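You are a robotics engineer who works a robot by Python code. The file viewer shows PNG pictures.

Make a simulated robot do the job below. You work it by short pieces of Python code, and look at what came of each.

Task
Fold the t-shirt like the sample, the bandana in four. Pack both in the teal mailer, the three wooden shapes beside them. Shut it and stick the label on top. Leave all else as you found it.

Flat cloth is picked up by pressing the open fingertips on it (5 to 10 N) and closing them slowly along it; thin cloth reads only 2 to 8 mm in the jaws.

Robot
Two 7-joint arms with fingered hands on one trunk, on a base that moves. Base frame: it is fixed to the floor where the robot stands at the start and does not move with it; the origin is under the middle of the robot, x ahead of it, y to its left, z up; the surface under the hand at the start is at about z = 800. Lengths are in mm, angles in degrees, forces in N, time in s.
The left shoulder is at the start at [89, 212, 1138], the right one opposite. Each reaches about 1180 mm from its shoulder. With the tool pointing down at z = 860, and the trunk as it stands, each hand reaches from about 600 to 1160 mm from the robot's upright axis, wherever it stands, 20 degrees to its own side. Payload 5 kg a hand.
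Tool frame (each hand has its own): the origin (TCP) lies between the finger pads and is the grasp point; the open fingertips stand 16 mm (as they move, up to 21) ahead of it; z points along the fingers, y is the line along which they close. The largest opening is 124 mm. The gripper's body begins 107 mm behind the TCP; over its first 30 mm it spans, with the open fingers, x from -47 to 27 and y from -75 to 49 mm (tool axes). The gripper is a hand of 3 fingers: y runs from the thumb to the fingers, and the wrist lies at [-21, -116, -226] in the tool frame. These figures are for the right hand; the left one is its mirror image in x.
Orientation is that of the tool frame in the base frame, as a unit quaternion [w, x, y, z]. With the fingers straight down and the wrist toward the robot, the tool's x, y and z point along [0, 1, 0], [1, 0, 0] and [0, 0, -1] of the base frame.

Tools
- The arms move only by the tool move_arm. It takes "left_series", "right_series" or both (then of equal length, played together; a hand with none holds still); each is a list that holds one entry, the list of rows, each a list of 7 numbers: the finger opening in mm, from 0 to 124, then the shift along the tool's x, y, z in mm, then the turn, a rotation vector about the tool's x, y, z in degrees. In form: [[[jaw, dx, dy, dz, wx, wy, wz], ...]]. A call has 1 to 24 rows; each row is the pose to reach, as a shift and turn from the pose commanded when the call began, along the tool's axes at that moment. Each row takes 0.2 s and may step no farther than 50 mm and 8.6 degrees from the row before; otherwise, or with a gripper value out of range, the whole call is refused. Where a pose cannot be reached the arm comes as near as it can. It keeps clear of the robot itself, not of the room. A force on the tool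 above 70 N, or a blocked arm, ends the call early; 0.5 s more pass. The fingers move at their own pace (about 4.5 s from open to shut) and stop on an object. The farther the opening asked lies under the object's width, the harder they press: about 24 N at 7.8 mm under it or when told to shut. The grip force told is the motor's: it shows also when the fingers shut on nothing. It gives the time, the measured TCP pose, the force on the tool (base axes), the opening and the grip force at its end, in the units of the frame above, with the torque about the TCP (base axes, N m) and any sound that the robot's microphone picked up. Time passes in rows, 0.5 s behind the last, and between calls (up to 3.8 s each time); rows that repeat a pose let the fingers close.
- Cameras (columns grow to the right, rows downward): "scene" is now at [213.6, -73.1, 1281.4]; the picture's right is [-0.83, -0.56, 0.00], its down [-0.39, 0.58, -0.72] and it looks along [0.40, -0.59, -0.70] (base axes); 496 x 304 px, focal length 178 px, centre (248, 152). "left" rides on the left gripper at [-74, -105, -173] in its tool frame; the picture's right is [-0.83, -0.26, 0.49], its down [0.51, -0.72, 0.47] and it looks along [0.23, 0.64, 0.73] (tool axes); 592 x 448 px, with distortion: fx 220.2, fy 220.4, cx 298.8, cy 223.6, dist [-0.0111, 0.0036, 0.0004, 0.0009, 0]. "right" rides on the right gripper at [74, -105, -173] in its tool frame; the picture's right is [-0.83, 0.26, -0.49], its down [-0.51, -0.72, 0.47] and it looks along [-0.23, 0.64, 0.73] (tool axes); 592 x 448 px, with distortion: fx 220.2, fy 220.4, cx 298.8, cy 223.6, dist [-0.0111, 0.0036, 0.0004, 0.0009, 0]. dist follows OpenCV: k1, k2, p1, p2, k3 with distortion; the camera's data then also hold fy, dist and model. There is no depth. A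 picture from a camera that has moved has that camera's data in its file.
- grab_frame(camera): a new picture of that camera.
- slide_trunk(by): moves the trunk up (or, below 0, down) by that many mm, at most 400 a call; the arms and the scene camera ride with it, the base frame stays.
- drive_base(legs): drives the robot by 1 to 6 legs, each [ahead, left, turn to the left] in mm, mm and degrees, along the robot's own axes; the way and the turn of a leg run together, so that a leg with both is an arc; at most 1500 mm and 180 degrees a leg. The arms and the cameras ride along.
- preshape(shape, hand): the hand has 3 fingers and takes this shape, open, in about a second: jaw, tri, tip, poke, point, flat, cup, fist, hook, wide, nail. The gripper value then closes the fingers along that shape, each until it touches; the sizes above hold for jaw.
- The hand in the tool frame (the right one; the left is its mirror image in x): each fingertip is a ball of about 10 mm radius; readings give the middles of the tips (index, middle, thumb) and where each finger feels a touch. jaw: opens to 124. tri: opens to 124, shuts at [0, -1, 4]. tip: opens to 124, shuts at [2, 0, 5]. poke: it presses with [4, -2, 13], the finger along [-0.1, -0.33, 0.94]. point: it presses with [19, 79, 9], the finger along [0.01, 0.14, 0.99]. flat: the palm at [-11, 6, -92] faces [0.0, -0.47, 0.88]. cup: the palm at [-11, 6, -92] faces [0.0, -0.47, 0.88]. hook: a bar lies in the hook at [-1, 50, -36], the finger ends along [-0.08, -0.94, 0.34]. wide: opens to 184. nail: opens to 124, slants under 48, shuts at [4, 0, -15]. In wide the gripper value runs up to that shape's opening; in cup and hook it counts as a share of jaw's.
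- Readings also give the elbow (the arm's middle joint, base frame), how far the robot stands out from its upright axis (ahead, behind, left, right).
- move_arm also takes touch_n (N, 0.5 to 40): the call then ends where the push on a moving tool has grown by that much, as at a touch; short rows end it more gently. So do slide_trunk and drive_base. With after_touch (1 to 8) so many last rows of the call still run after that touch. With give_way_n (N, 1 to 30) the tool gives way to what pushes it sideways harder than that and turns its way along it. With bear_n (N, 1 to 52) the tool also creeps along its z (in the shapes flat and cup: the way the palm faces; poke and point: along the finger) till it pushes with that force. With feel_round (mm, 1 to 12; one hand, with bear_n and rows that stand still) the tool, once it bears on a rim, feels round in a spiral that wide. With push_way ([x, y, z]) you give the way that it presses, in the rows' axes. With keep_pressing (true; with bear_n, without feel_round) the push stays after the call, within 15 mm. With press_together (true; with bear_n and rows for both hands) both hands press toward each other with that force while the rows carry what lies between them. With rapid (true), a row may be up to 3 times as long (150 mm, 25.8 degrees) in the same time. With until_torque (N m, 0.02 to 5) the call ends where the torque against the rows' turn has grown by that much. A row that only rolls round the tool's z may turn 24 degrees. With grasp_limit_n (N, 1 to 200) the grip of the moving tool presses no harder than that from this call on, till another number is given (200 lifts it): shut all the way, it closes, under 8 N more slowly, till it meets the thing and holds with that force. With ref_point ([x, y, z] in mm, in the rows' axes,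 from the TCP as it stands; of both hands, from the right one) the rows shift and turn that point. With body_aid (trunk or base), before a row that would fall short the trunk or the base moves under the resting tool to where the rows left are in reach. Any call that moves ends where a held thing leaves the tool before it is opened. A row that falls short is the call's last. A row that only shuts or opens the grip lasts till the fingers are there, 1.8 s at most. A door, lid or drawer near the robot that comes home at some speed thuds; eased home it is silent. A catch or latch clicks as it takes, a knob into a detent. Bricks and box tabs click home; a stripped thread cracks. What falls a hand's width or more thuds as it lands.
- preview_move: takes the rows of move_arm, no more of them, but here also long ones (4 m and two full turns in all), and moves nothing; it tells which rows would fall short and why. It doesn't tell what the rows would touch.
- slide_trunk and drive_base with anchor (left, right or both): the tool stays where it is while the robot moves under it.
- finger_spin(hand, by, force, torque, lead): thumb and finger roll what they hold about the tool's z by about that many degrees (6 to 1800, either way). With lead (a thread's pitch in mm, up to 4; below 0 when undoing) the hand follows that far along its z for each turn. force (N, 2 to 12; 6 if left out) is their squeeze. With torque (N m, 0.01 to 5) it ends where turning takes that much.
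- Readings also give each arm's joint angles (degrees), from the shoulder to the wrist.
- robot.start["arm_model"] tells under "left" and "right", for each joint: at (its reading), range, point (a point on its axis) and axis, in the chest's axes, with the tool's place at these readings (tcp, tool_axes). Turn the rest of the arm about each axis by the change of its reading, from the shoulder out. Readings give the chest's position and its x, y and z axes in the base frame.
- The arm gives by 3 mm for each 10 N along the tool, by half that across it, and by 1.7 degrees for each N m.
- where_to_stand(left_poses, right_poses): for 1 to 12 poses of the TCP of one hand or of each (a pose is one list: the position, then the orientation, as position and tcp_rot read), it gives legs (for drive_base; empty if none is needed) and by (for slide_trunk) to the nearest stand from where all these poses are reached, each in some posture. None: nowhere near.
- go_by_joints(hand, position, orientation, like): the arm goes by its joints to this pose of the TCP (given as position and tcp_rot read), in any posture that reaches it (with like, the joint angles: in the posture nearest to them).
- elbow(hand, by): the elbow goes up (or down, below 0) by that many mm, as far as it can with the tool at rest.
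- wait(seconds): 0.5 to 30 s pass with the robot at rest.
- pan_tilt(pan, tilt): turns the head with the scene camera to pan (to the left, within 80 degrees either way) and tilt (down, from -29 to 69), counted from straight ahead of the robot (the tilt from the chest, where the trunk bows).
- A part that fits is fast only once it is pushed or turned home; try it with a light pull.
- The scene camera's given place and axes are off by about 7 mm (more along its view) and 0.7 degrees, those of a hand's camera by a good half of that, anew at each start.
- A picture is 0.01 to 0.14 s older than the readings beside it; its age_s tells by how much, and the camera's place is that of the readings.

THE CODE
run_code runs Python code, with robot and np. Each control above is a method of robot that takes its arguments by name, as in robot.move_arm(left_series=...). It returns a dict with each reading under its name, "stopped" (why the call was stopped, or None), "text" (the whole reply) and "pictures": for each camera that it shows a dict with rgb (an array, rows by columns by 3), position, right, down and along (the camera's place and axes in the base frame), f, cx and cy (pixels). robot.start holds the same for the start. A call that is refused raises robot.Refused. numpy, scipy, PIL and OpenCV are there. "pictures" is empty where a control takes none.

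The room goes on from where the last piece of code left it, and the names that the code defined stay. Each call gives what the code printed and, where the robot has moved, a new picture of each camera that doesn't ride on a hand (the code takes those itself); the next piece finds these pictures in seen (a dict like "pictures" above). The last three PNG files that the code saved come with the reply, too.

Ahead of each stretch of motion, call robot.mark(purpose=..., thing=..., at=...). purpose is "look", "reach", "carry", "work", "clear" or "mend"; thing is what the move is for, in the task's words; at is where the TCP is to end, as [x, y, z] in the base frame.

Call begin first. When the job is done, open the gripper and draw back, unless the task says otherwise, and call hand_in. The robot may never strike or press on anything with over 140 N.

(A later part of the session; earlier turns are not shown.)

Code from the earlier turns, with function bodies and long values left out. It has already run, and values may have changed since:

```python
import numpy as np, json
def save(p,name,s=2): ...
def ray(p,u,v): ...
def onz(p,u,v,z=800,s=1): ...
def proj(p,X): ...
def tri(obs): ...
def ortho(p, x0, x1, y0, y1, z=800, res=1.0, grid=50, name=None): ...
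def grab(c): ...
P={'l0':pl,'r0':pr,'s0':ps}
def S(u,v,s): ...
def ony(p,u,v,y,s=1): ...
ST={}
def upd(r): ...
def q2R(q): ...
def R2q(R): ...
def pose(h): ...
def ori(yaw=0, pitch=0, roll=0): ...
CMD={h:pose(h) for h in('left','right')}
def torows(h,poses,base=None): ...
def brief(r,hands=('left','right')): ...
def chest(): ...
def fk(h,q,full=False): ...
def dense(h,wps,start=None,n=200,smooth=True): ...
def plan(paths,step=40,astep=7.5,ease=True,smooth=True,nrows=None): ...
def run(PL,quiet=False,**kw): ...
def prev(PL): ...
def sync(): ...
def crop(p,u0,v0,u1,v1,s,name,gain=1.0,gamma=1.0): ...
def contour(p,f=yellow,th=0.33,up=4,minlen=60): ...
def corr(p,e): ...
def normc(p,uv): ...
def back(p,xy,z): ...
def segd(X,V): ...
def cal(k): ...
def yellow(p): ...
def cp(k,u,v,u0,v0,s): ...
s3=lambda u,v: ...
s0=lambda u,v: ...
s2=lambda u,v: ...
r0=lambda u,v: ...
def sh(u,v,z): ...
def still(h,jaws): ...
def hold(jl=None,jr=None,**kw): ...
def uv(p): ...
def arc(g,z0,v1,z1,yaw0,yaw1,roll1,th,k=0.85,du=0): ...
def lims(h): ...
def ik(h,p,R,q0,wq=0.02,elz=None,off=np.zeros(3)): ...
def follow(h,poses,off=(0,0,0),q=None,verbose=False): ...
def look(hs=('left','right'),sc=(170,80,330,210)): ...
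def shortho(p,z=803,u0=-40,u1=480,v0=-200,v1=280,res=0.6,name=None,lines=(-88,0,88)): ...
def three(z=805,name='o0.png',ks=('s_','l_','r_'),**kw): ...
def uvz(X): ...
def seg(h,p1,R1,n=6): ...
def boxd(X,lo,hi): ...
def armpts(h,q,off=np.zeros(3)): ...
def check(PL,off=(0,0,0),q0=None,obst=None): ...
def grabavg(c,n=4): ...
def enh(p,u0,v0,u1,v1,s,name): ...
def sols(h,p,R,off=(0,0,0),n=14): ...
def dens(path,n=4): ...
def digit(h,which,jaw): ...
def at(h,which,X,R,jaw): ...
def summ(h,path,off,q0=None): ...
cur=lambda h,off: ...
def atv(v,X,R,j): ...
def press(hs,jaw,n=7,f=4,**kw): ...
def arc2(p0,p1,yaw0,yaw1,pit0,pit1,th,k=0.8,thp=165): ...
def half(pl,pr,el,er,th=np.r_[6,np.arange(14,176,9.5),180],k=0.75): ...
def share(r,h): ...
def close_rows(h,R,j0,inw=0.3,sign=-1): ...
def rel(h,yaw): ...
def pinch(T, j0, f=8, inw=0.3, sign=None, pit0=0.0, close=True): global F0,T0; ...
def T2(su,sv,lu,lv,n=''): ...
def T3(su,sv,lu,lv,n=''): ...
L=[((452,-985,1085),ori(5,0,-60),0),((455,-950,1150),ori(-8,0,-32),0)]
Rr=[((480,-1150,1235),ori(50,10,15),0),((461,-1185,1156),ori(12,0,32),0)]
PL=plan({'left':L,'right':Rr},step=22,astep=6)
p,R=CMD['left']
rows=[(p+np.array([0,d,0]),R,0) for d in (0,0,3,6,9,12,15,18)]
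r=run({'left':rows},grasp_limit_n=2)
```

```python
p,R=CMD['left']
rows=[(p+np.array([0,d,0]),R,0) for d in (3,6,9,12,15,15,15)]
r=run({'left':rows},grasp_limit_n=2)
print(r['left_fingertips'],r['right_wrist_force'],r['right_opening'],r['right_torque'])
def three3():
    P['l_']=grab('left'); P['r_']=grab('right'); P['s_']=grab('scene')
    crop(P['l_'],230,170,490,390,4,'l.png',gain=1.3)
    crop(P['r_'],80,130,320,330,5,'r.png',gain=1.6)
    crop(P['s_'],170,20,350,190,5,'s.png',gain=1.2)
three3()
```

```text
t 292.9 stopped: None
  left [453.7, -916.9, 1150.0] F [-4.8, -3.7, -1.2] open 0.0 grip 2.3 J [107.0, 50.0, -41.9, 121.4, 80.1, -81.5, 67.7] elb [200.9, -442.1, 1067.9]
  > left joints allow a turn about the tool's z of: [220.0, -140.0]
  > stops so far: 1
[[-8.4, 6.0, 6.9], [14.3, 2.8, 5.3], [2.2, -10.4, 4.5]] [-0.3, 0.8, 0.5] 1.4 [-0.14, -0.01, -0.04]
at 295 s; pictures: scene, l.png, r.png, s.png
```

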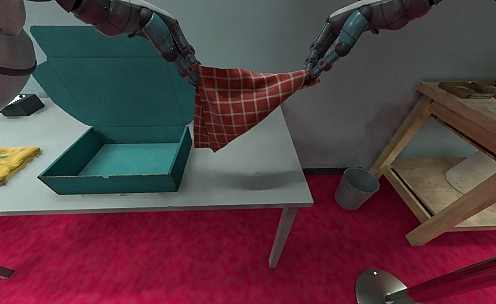

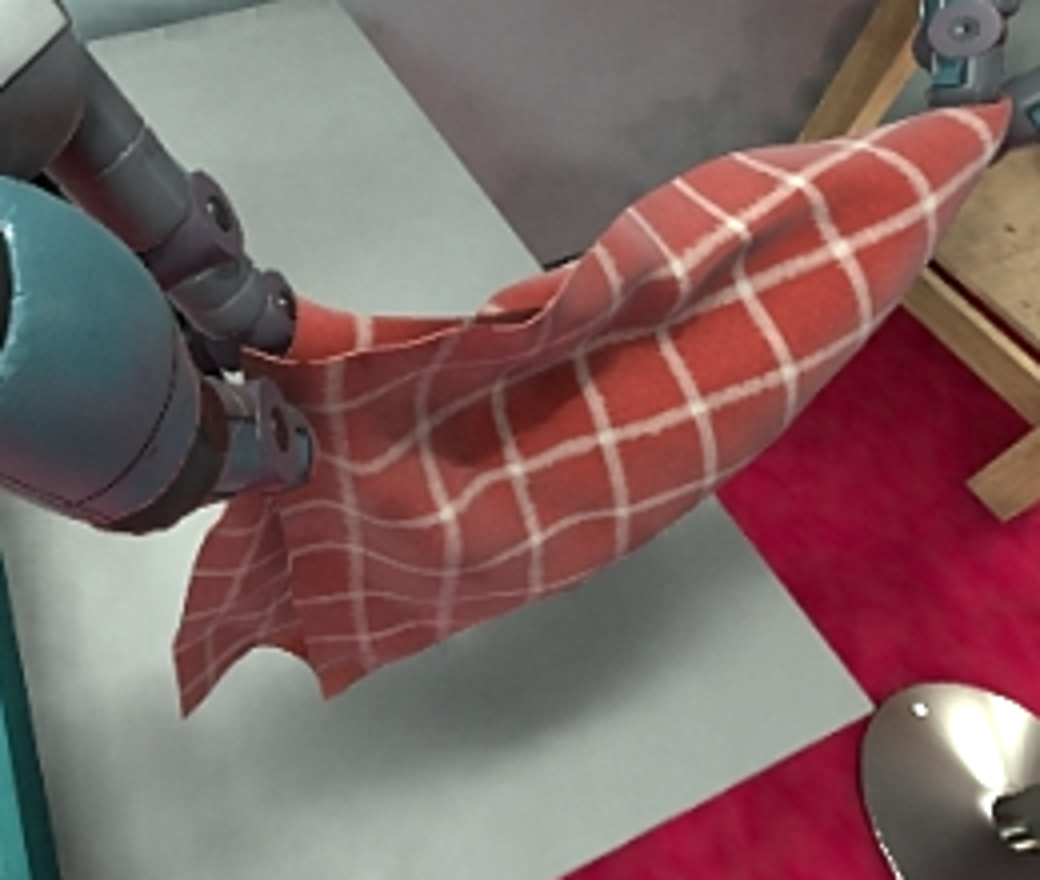

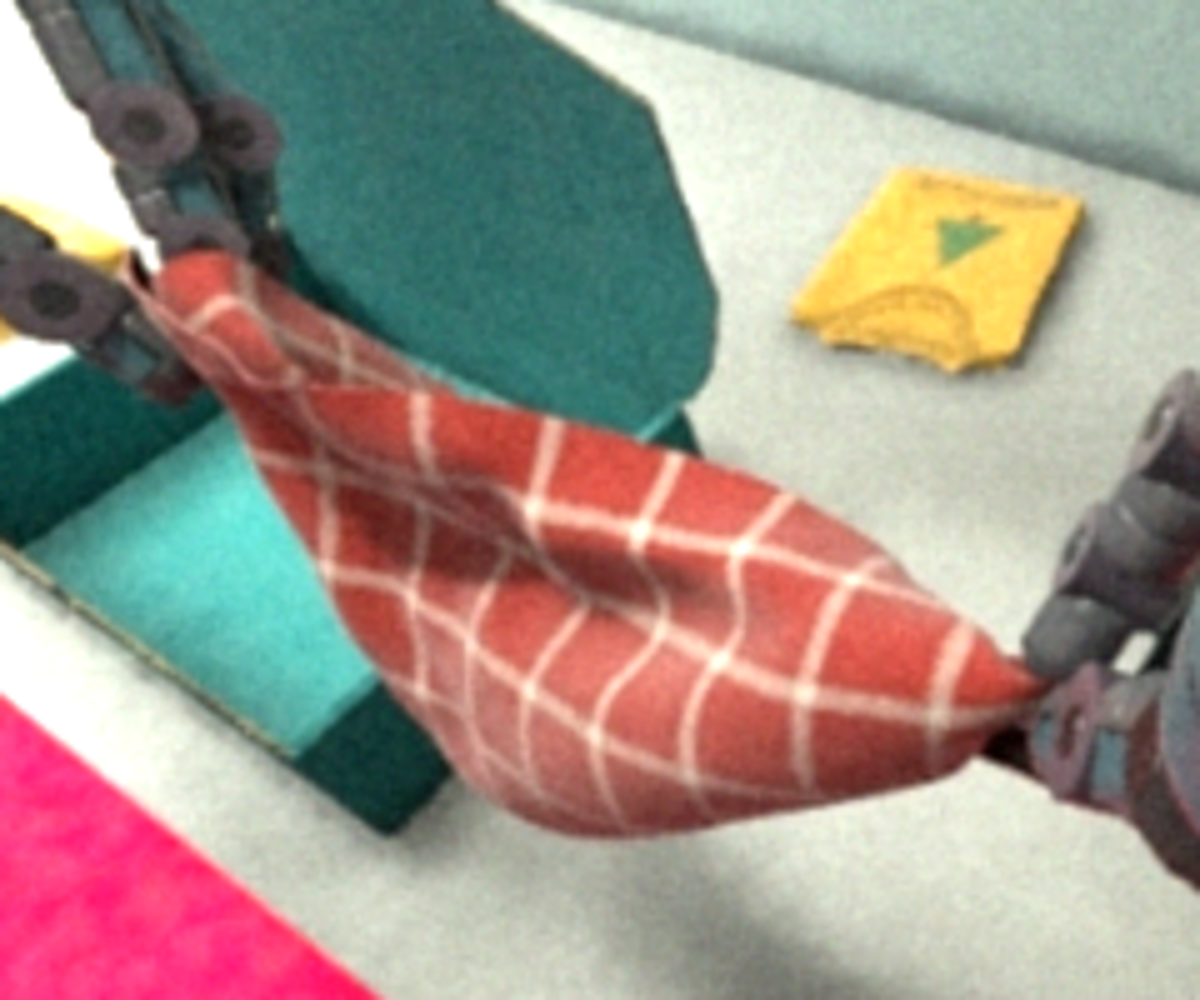

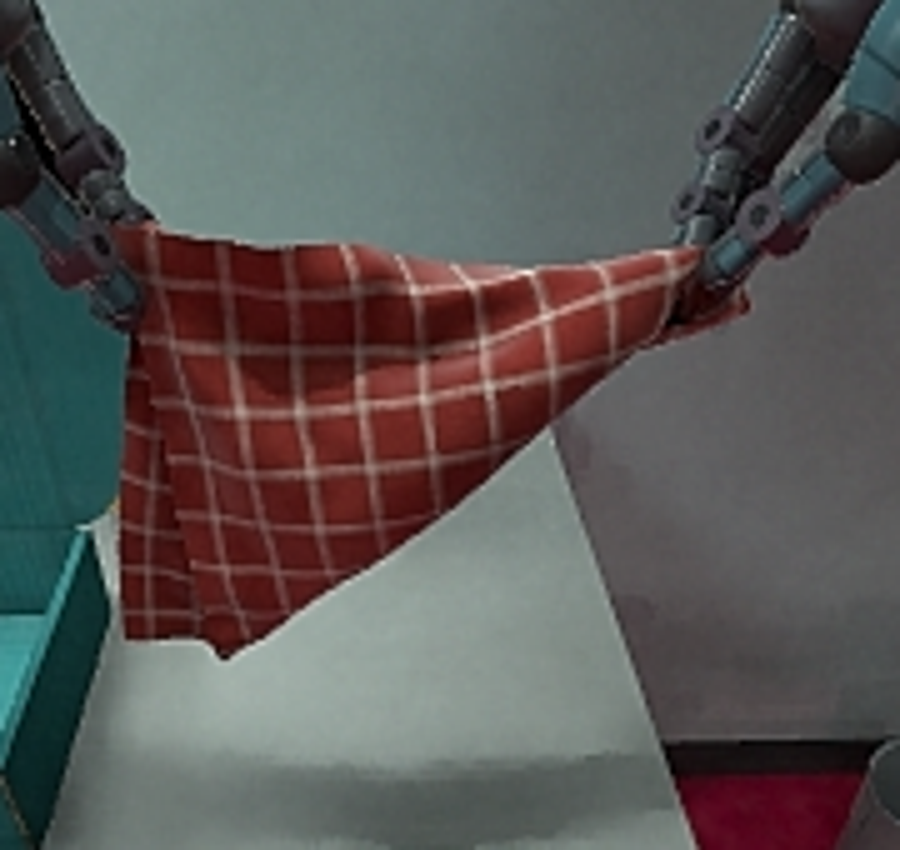

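```python
r=upd(robot.wait(seconds=0.5)); print(r['text'])
P['l_']=grabavg('left',2); P['r_']=grabavg('right',2)
crop(P['l_'],250,200,410,320,8,'l.png',gain=1.5)
crop(P['r_'],80,150,200,260,10,'r.png',gain=1.8)
save(P['l_'],'l2.png')
```

```text
time: 298.6
left_position: [453.8, -917.0, 1149.9]
left_tcp_rot: [0.183, 0.726, 0.63, -0.207]
left_wrist_force: [0.1, -0.3, -0.3]
left_mean force: [0.01, -0.37, -0.29]
left_torque: [0.03, 0.0, 0.0]
left_opening: 0.0
left_grip_force: 2.2
left_shape: jaw
left_fingertips: [[-8.4, 6.0, 6.9], [14.9, 2.2, 4.6], [2.2, -10.4, 4.5]]
left_joint angles: [107.0, 50.0, -42.0, 121.4, 80.1, -81.5, 67.7]
left_elbow: [200.9, -442.1, 1067.9]
right_position: [460.2, -1185.1, 1156.6]
right_tcp_rot: [-0.213, 0.605, 0.748, 0.172]
right_wrist_force: [0.0, 0.7, 0.3]
right_mean force: [-0.11, 0.72, 0.59]
right_torque: [-0.13, 0.01, -0.02]
right_opening: 1.4
right_grip_force: 23.5
right_shape: jaw
right_fingertips: [[7.6, 9.9, 5.2], [-15.2, 8.3, 3.3], [-0.6, -4.7, 1.1]]
right_joint angles: [136.9, 68.2, -79.3, 116.5, 101.6, -61.0, 50.6]
right_elbow: [89.0, -1648.0, 1191.0]
trunk travel left (down, up): [-328.0, 235.0]
robot x, y, heading: [-208.8, -1004.7, 0.3]
stands out: [730.0, 290.0, 660.0, 730.0]
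chest position: [-133.8, -1005.7, 1147.4]
chest axes: [[0.8323, 0.0029, -0.5542], [-0.0035, 1.0, 0.0], [0.5542, 0.0019, 0.8324]]
head pan, tilt: [-5.1, 42.1]
stops so far: 1
at 299 s; pictures: scene, l.png, r.png, l2.png
```

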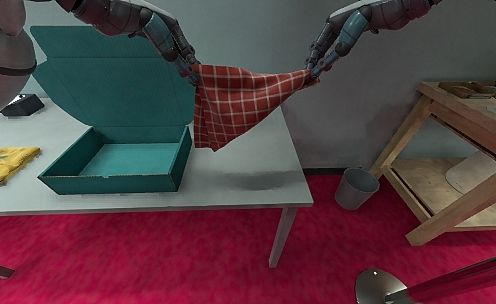

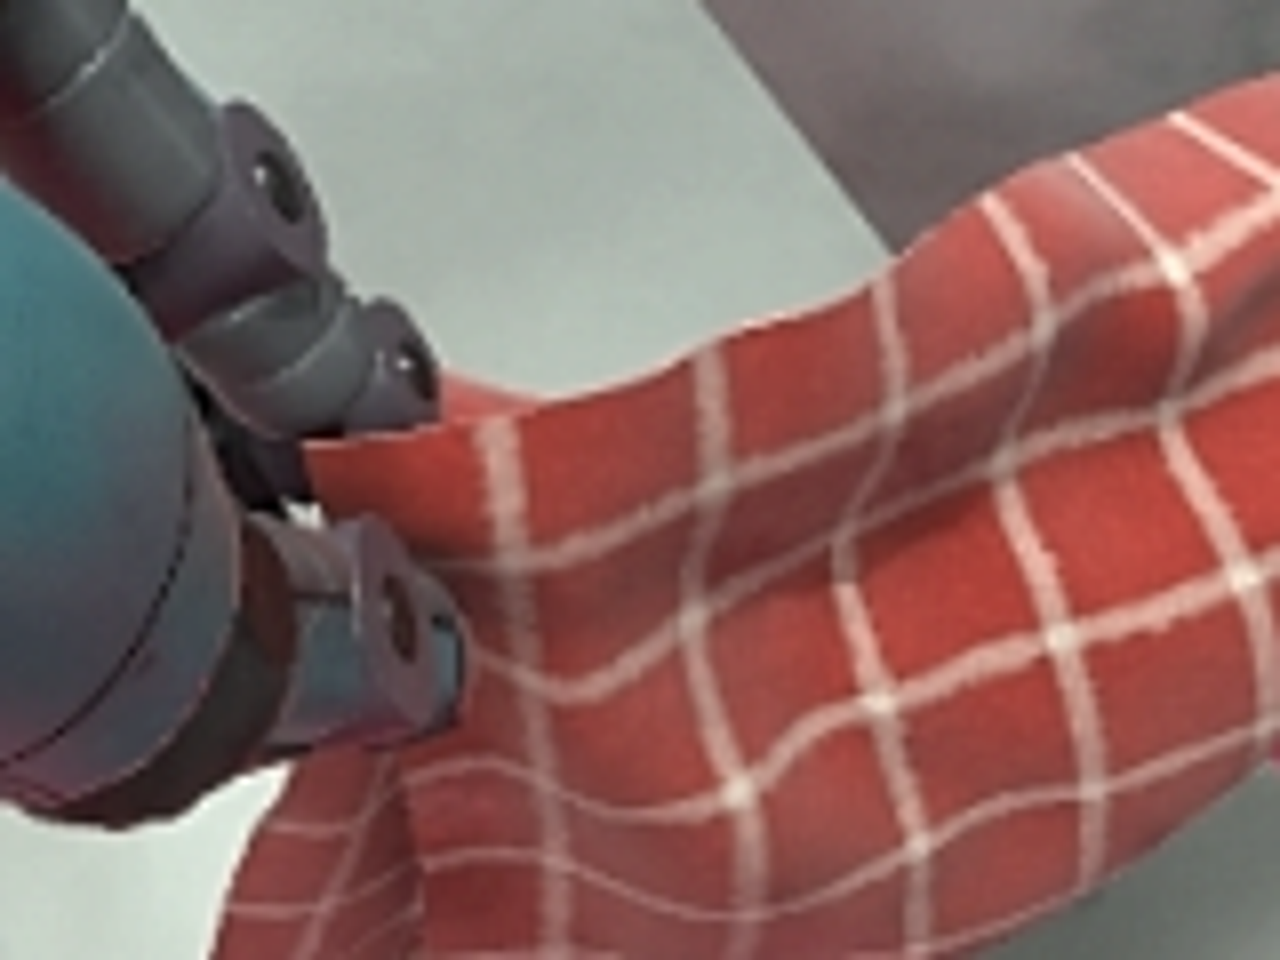

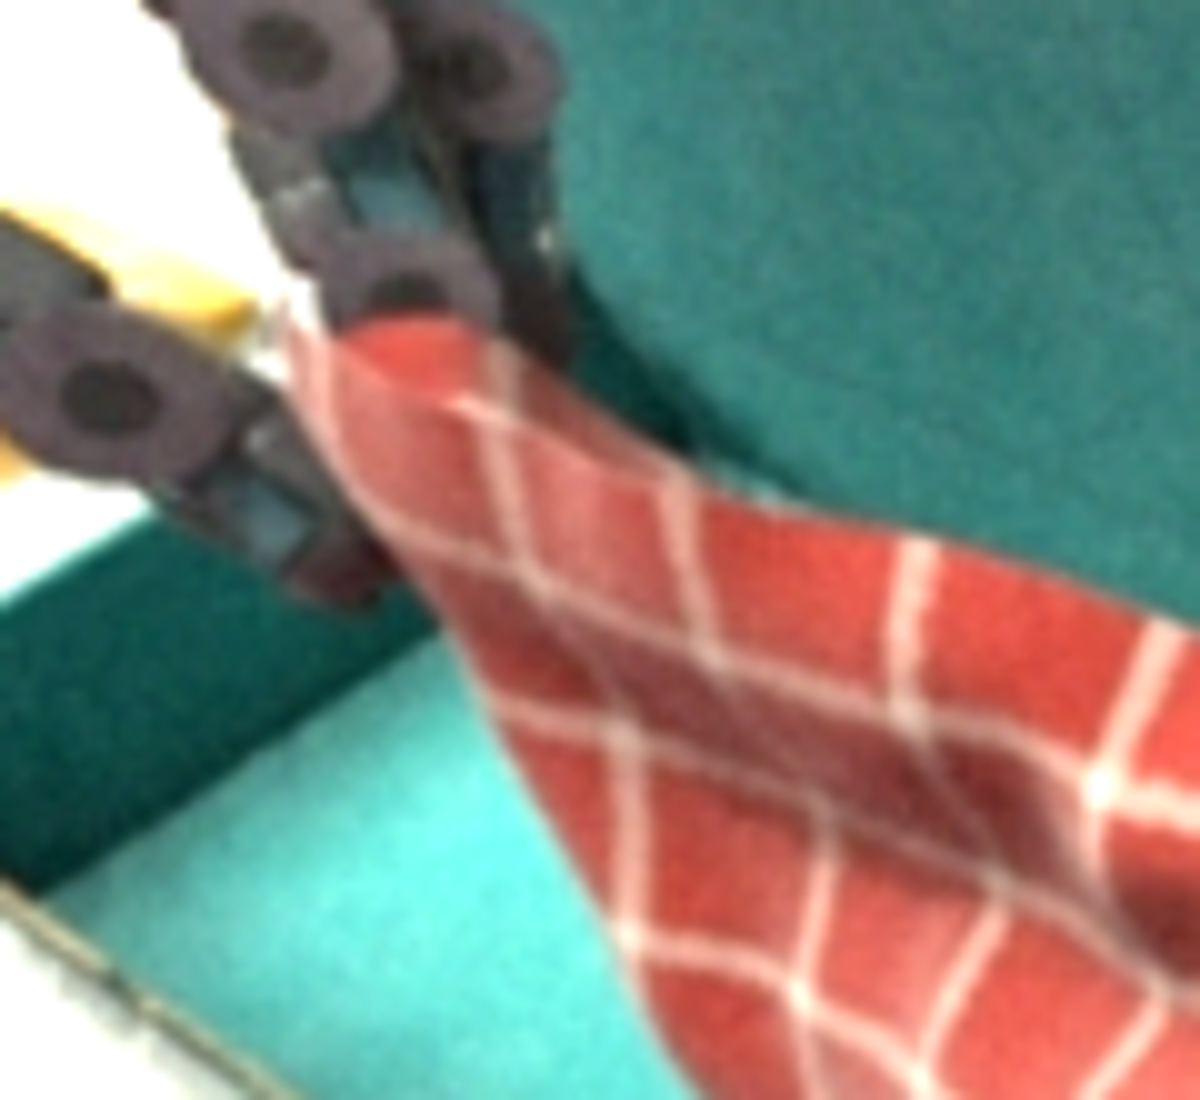

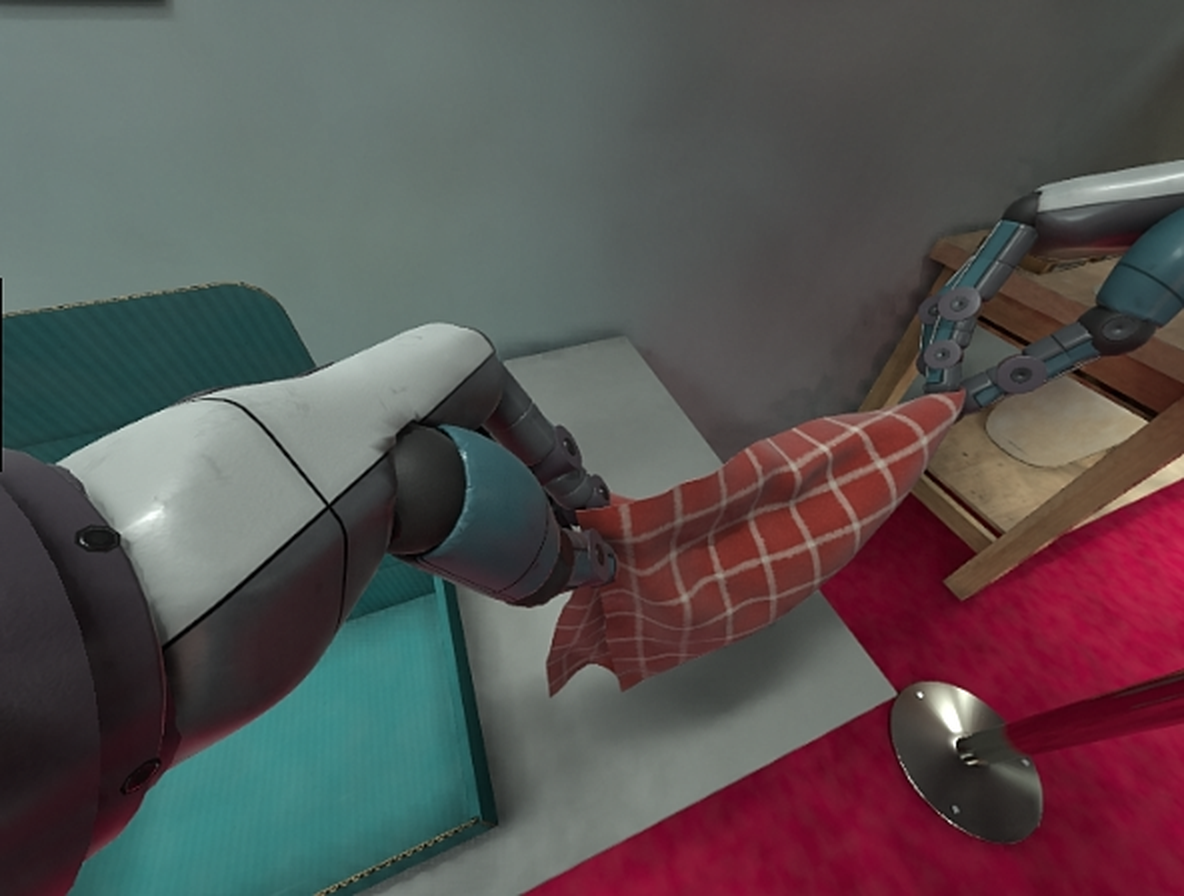

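```python
p,R=CMD['left']
rows=[(p+np.array([0,d,0]),R,0) for d in (3,6,8,8)]
r=run({'left':rows},grasp_limit_n=2)
print(r['left_fingertips'],r['right_wrist_force'],r['right_opening'],r['right_torque'])
P['l_']=grab('left'); P['r_']=grab('right'); P['s_']=grab('scene')
crop(P['l_'],250,200,410,320,6,'l.png',gain=1.5)
crop(P['r_'],70,150,190,260,8,'r.png',gain=1.8)
crop(P['s_'],170,20,350,200,5,'s.png',gain=1.2)
```

```text
t 299.5 stopped: None
  left [454.6, -909.6, 1150.0] F [-0.2, -0.5, -0.4] open 0.0 grip 1.8 J [106.6, 50.7, -41.5, 121.2, 80.6, -81.3, 66.9] elb [196.0, -438.1, 1067.9]
  > left joints allow a turn about the tool's z of: [220.0, -140.0]
  > stops so far: 1
[[-8.4, 6.0, 6.9], [14.9, 2.2, 4.6], [2.2, -10.4, 4.5]] [0.1, 0.9, 0.8] 1.4 [-0.17, 0.05, -0.01]
at 300 s; pictures: scene, l.png, r.png, s.png
```

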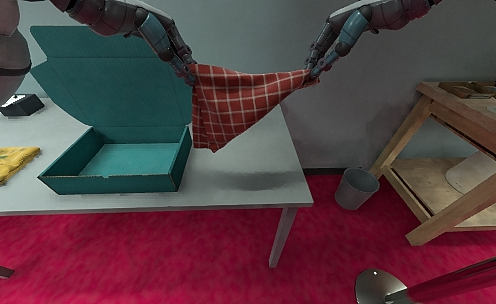

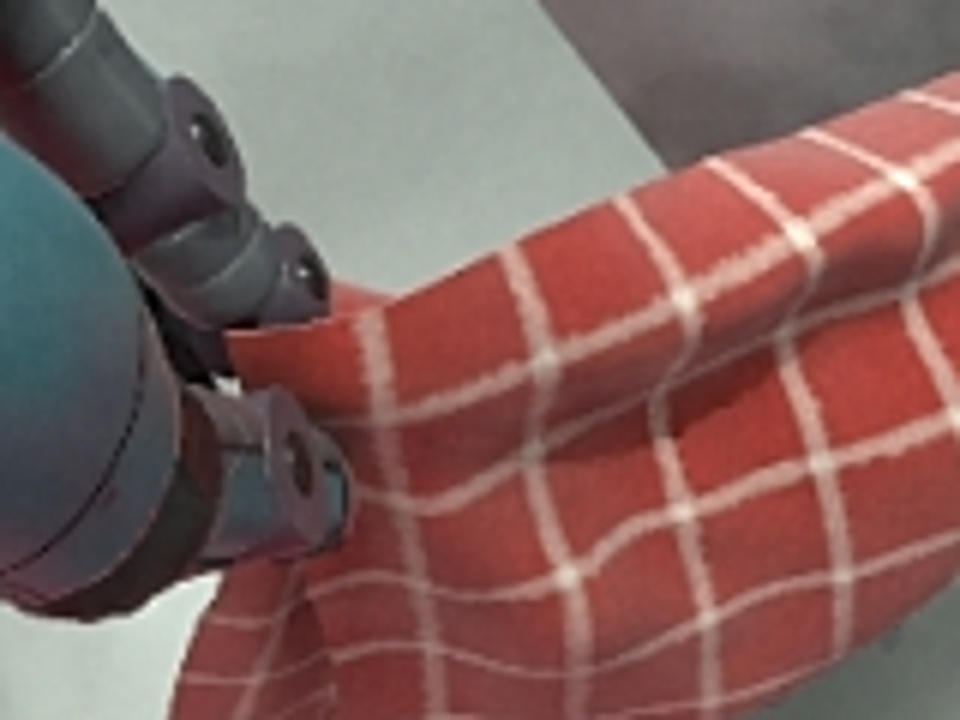

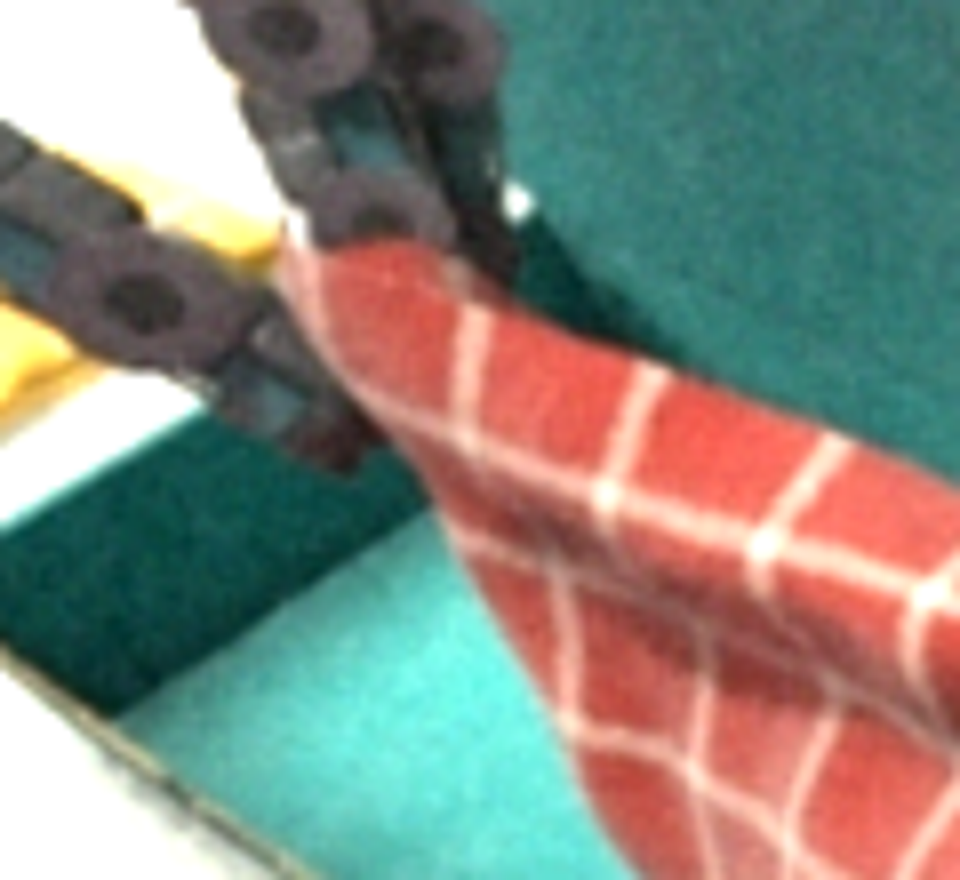

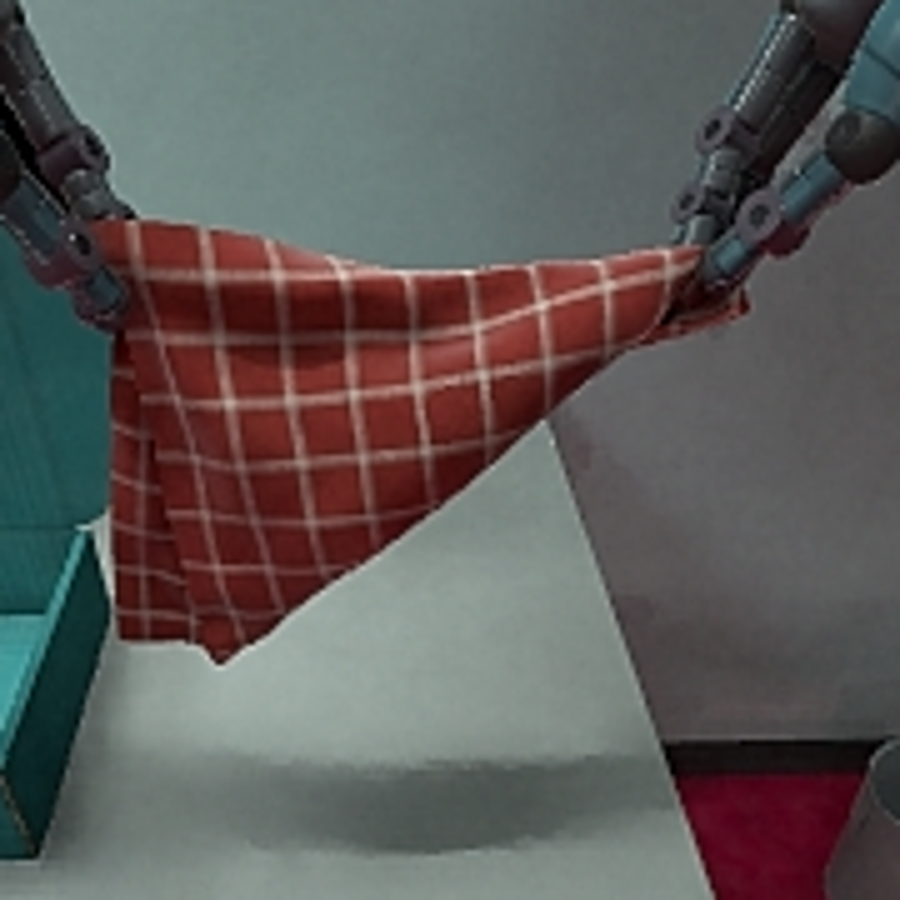

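```python
p,R=CMD['left']
rows=[(p+np.array([0,d,0]),R,0) for d in (3,6,8,8)]
r=run({'left':rows},grasp_limit_n=2)
print(r['left_fingertips'],r['right_wrist_force'],r['right_opening'],r['right_torque'])
P['l_']=grab('left'); P['r_']=grab('right'); P['s_']=grab('scene')
crop(P['l_'],250,200,410,320,6,'l.png',gain=1.5)
crop(P['r_'],70,150,190,260,8,'r.png',gain=1.8)
crop(P['s_'],170,20,350,200,5,'s.png',gain=1.2)
```

```text
t 301.4 stopped: None
  left [454.5, -901.1, 1150.6] F [-0.1, -0.7, -0.1] open 0.0 grip 1.8 J [106.3, 51.6, -40.9, 121.1, 81.3, -81.1, 66.0] elb [190.0, -433.0, 1068.1]
  > left joints allow a turn about the tool's z of: [220.0, -140.0]
  > stops so far: 1
[[-8.4, 6.0, 6.9], [14.9, 2.2, 4.6], [2.2, -10.4, 4.5]] [-0.1, 0.8, 0.7] 1.4 [-0.15, 0.02, -0.02]
at 303 s; pictures: scene, l.png, r.png, s.png
```

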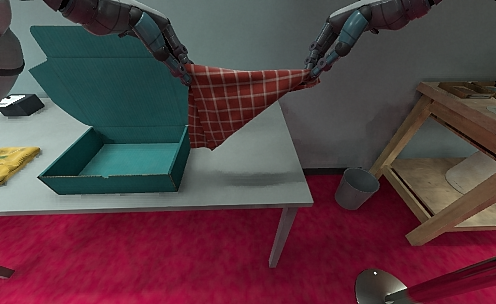

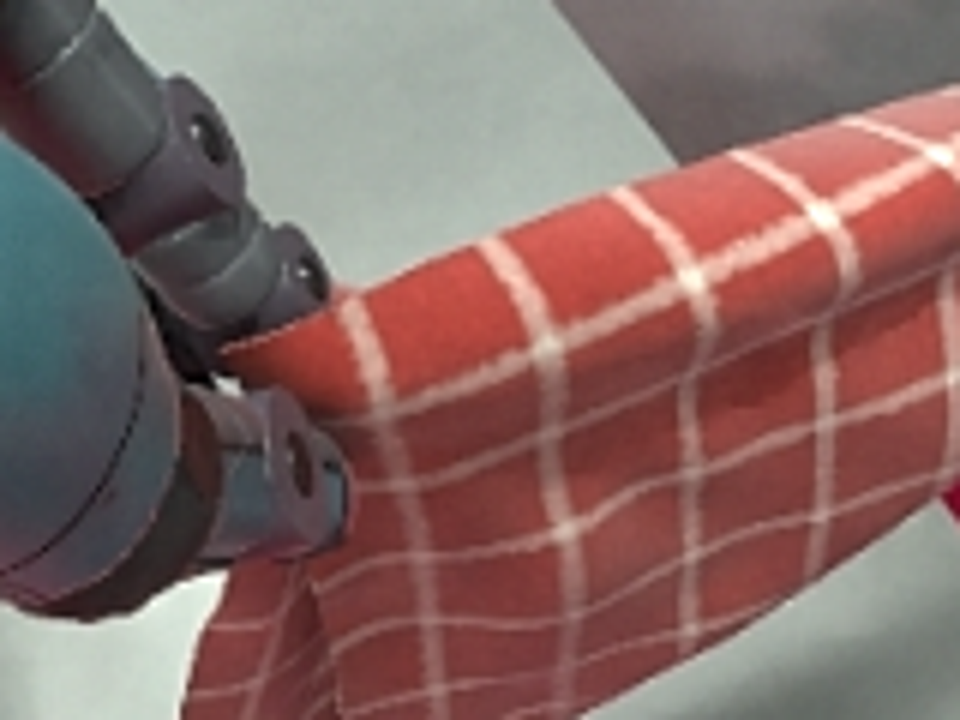

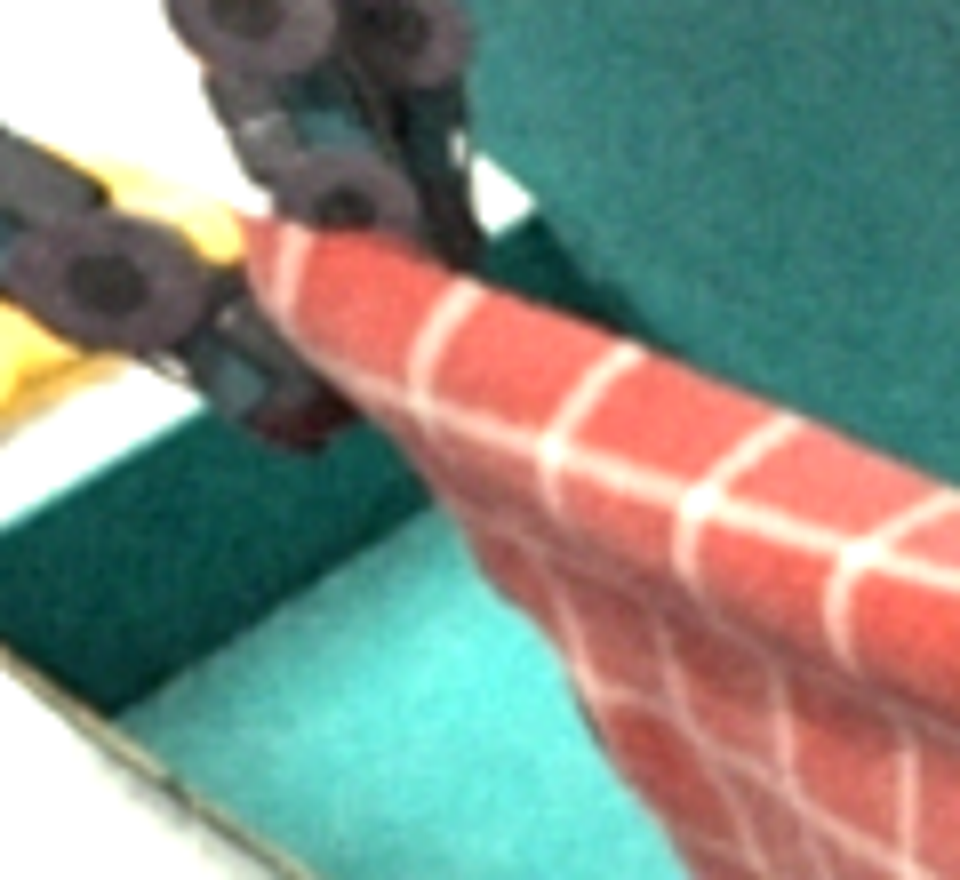

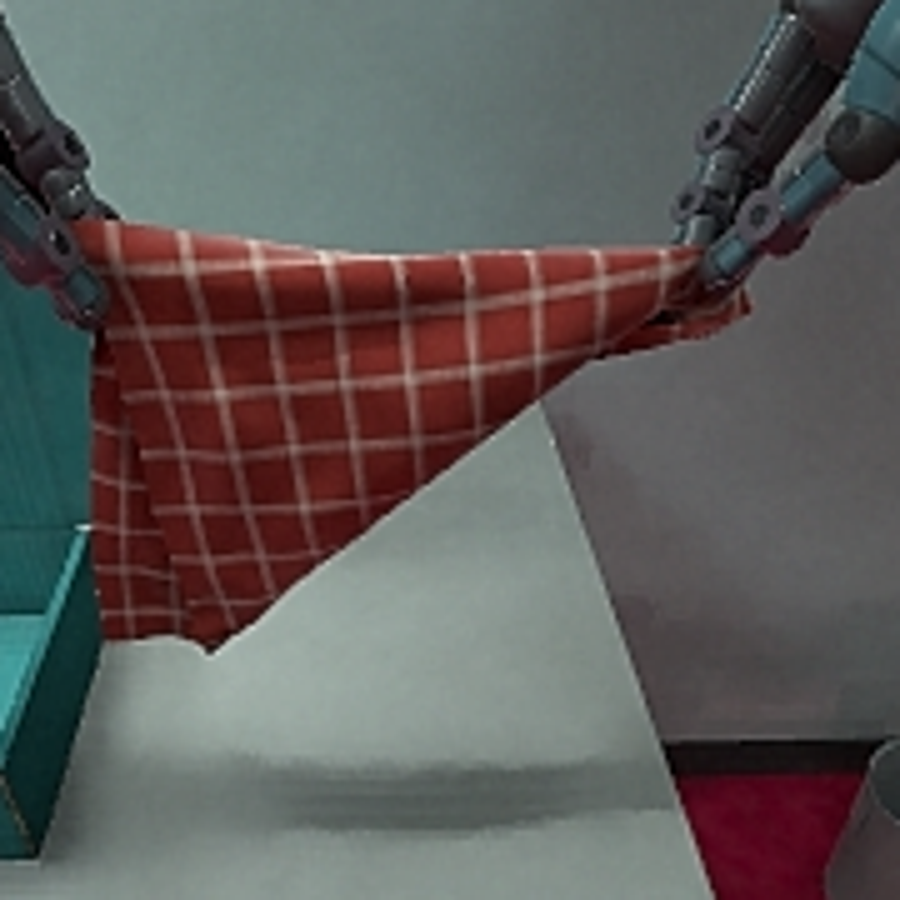

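```python
robot.mark(purpose='mend',thing='bandana',at=[470,-1170,1100])
pl,Rl=CMD['left']; pr,Rr_=CMD['right']
PL=plan({'left':[((460,-950,1175),ori(-25,0,-22),0)],'right':[((440,-1150,1085),ori(12,0,45),0)]},step=25)
check(PL); r=run(PL,grasp_limit_n=200)
PL=plan({'right':[((440,-1150,1085),ori(12,0,45),22),((450,-1185,1105),ori(12,0,48),40)]},step=20,nrows=7)
r=run(PL)
look(sc=(170,20,350,200))
```

```text
left ik err 0.0 margin 24.1 table (219, 3, 1) {'lid': (147, 13, 0), 'box': (168, 3, 3), 'wingL': (306, 4, 4), 'wingR': (172, 13, 0), 'post': (911, 13, 4)} q [114.    41.72 -44.99 112.75  86.   -87.74  49.19] elbow [ 253.99 -493.19 1098.58]
right ik err 0.0 margin 21.2 table (319, 13, 4) {'lid': (409, 13, 4), 'box': (458, 13, 4), 'wingL': (758, 13, 4), 'wingR': (330, 13, 4), 'post': (132, 3, 4)} q [127.68  72.4  -82.01 122.77 102.16 -43.8   53.36] elbow [   62.94 -1662.02  1153.73]
t 304.3 stopped: None
  left [459.3, -950.1, 1175.7] F [-0.1, -0.2, -0.1] open 0.0 grip 24.1 J [114.0, 41.5, -44.8, 112.8, 86.0, -88.0, 49.0] elb [255.1, -494.0, 1098.1]
  right [439.1, -1149.8, 1085.6] F [-0.2, 0.6, 1.3] open 1.4 grip 24.1 J [128.5, 72.5, -82.7, 122.9, 102.2, -43.8, 53.5] elb [61.9, -1662.0, 1155.9]
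  > left joints allow a turn about the tool's z of: [190.0, -160.0]
  > right joints allow a turn about the tool's z of: [160.0, -210.0]
  > stops so far: 1
t 306.5 stopped: None
  right [449.2, -1185.4, 1105.2] F [0.2, 0.7, 1.0] open 36.1 grip 0.1 J [126.9, 74.9, -80.0, 119.2, 110.8, -44.6, 45.6] elb [43.0, -1668.9, 1150.8]
  > right joints allow a turn about the tool's z of: [160.0, -200.0]
  > stops so far: 1
at 310 s; pictures: scene, l.png, r.png, s.png
```

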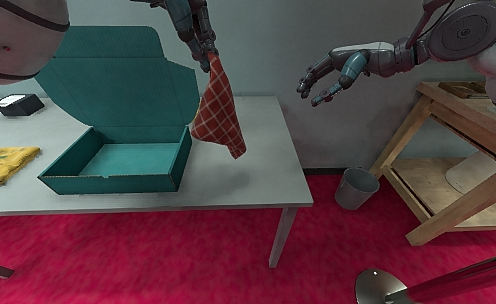

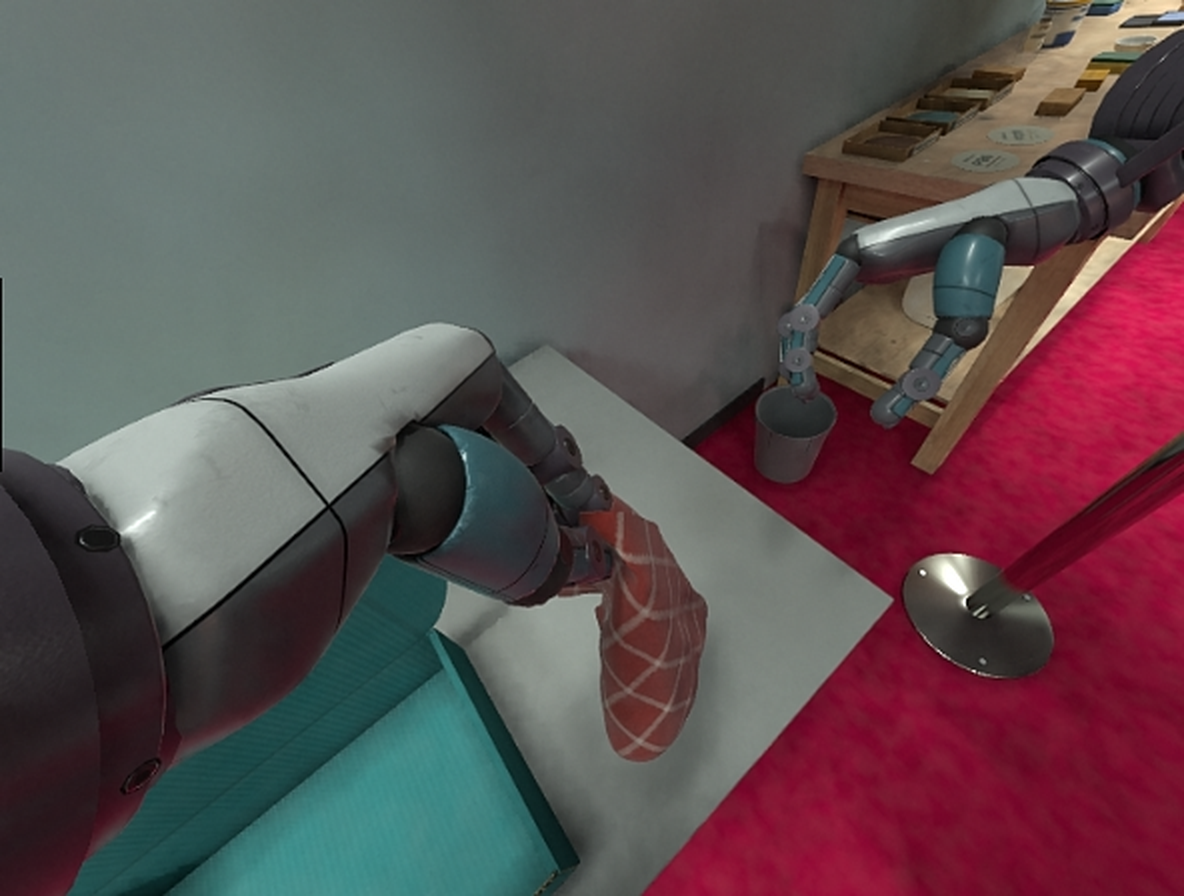

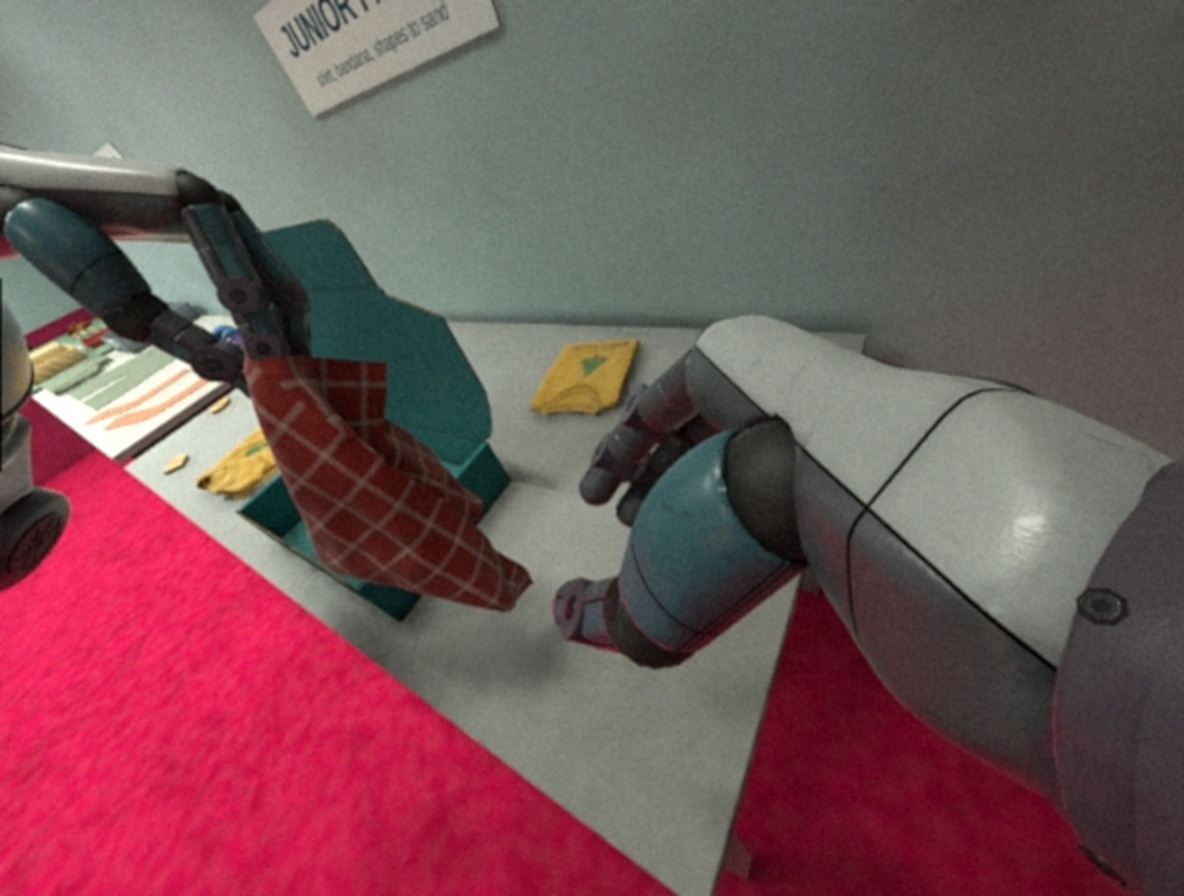

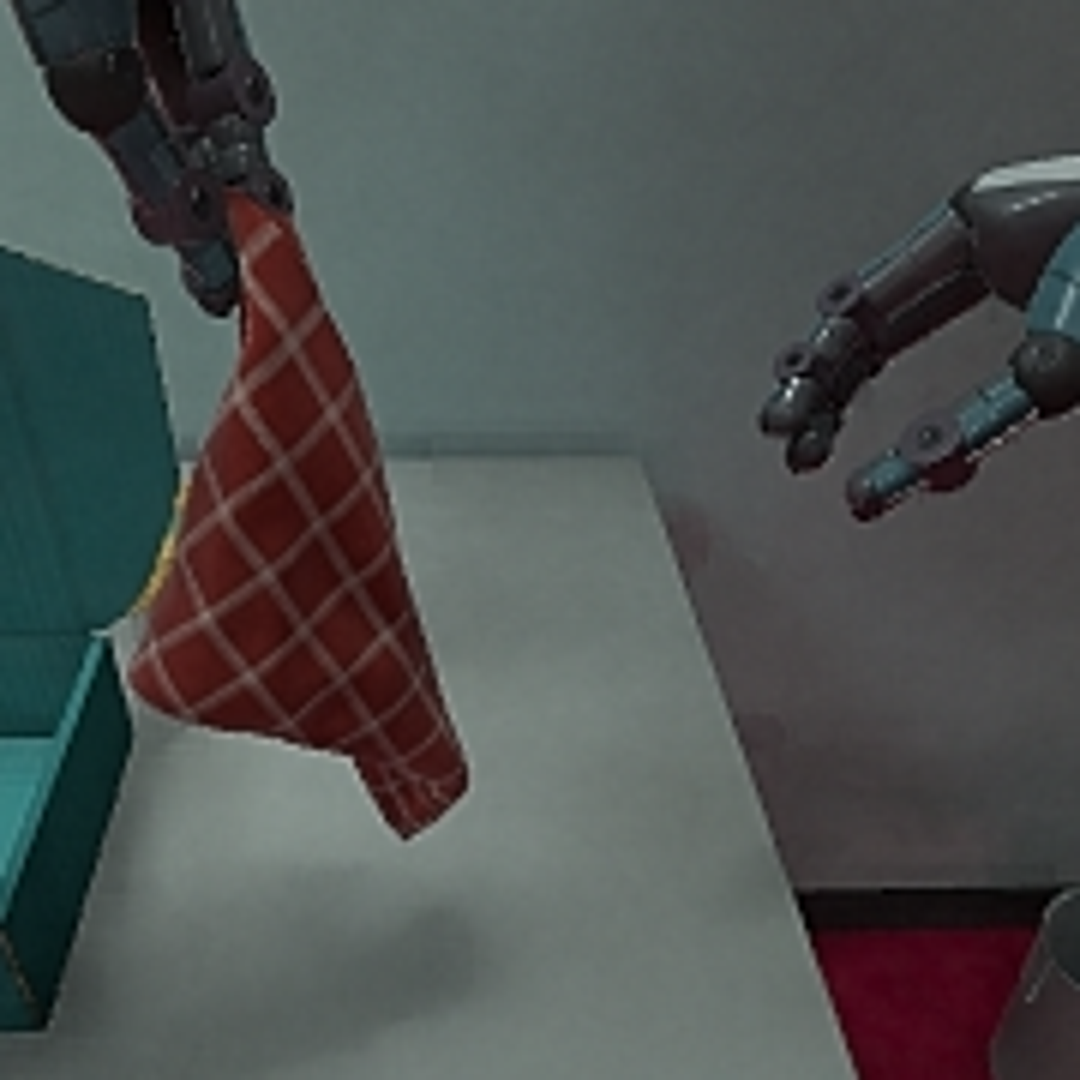

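```python
P['r_']=grabavg('right',3)
crop(P['r_'],90,150,290,320,6,'r.png',gain=1.8)
pl,Rl=pose('left'); idx=pl+Rl.apply([-8,8,0])
o,d=ray(cal('r_'),192,181)
for t in range(330,480,15):
    X=o+t*d; print(t,X,np.linalg.norm(X-idx).round(),'left cam px',proj(cal('l_'),X)*2,'scene',(proj(cal('s_'),X)-[170,20])*6)
```

```text
330 [  503.9  -1009.16  1161.81] 66.0 left cam px [[621.53 440.84]] scene [[384.19 258.33]]
345 [ 510.19 -996.58 1156.61] 63.0 left cam px [[600.82 452.51]] scene [[353.8  267.65]]
360 [ 516.49 -983.99 1151.42] 64.0 left cam px [[580.63 463.9 ]] scene [[324.41 276.67]]
375 [ 522.78 -971.41 1146.22] 68.0 left cam px [[560.92 475.02]] scene [[295.97 285.39]]
390 [ 529.07 -958.82 1141.02] 76.0 left cam px [[541.69 485.87]] scene [[268.44 293.84]]
405 [ 535.36 -946.23 1135.83] 85.0 left cam px [[522.93 496.46]] scene [[241.78 302.02]]
420 [ 541.65 -933.65 1130.63] 95.0 left cam px [[504.61 506.8 ]] scene [[215.94 309.94]]
435 [ 547.95 -921.06 1125.43] 107.0 left cam px [[486.72 516.9 ]] scene [[190.89 317.63]]
450 [ 554.24 -908.48 1120.24] 119.0 left cam px [[469.26 526.75]] scene [[166.59 325.08]]
465 [ 560.53 -895.89 1115.04] 132.0 left cam px [[452.21 536.38]] scene [[143.01 332.31]]
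at 311 s; pictures: r.png
```

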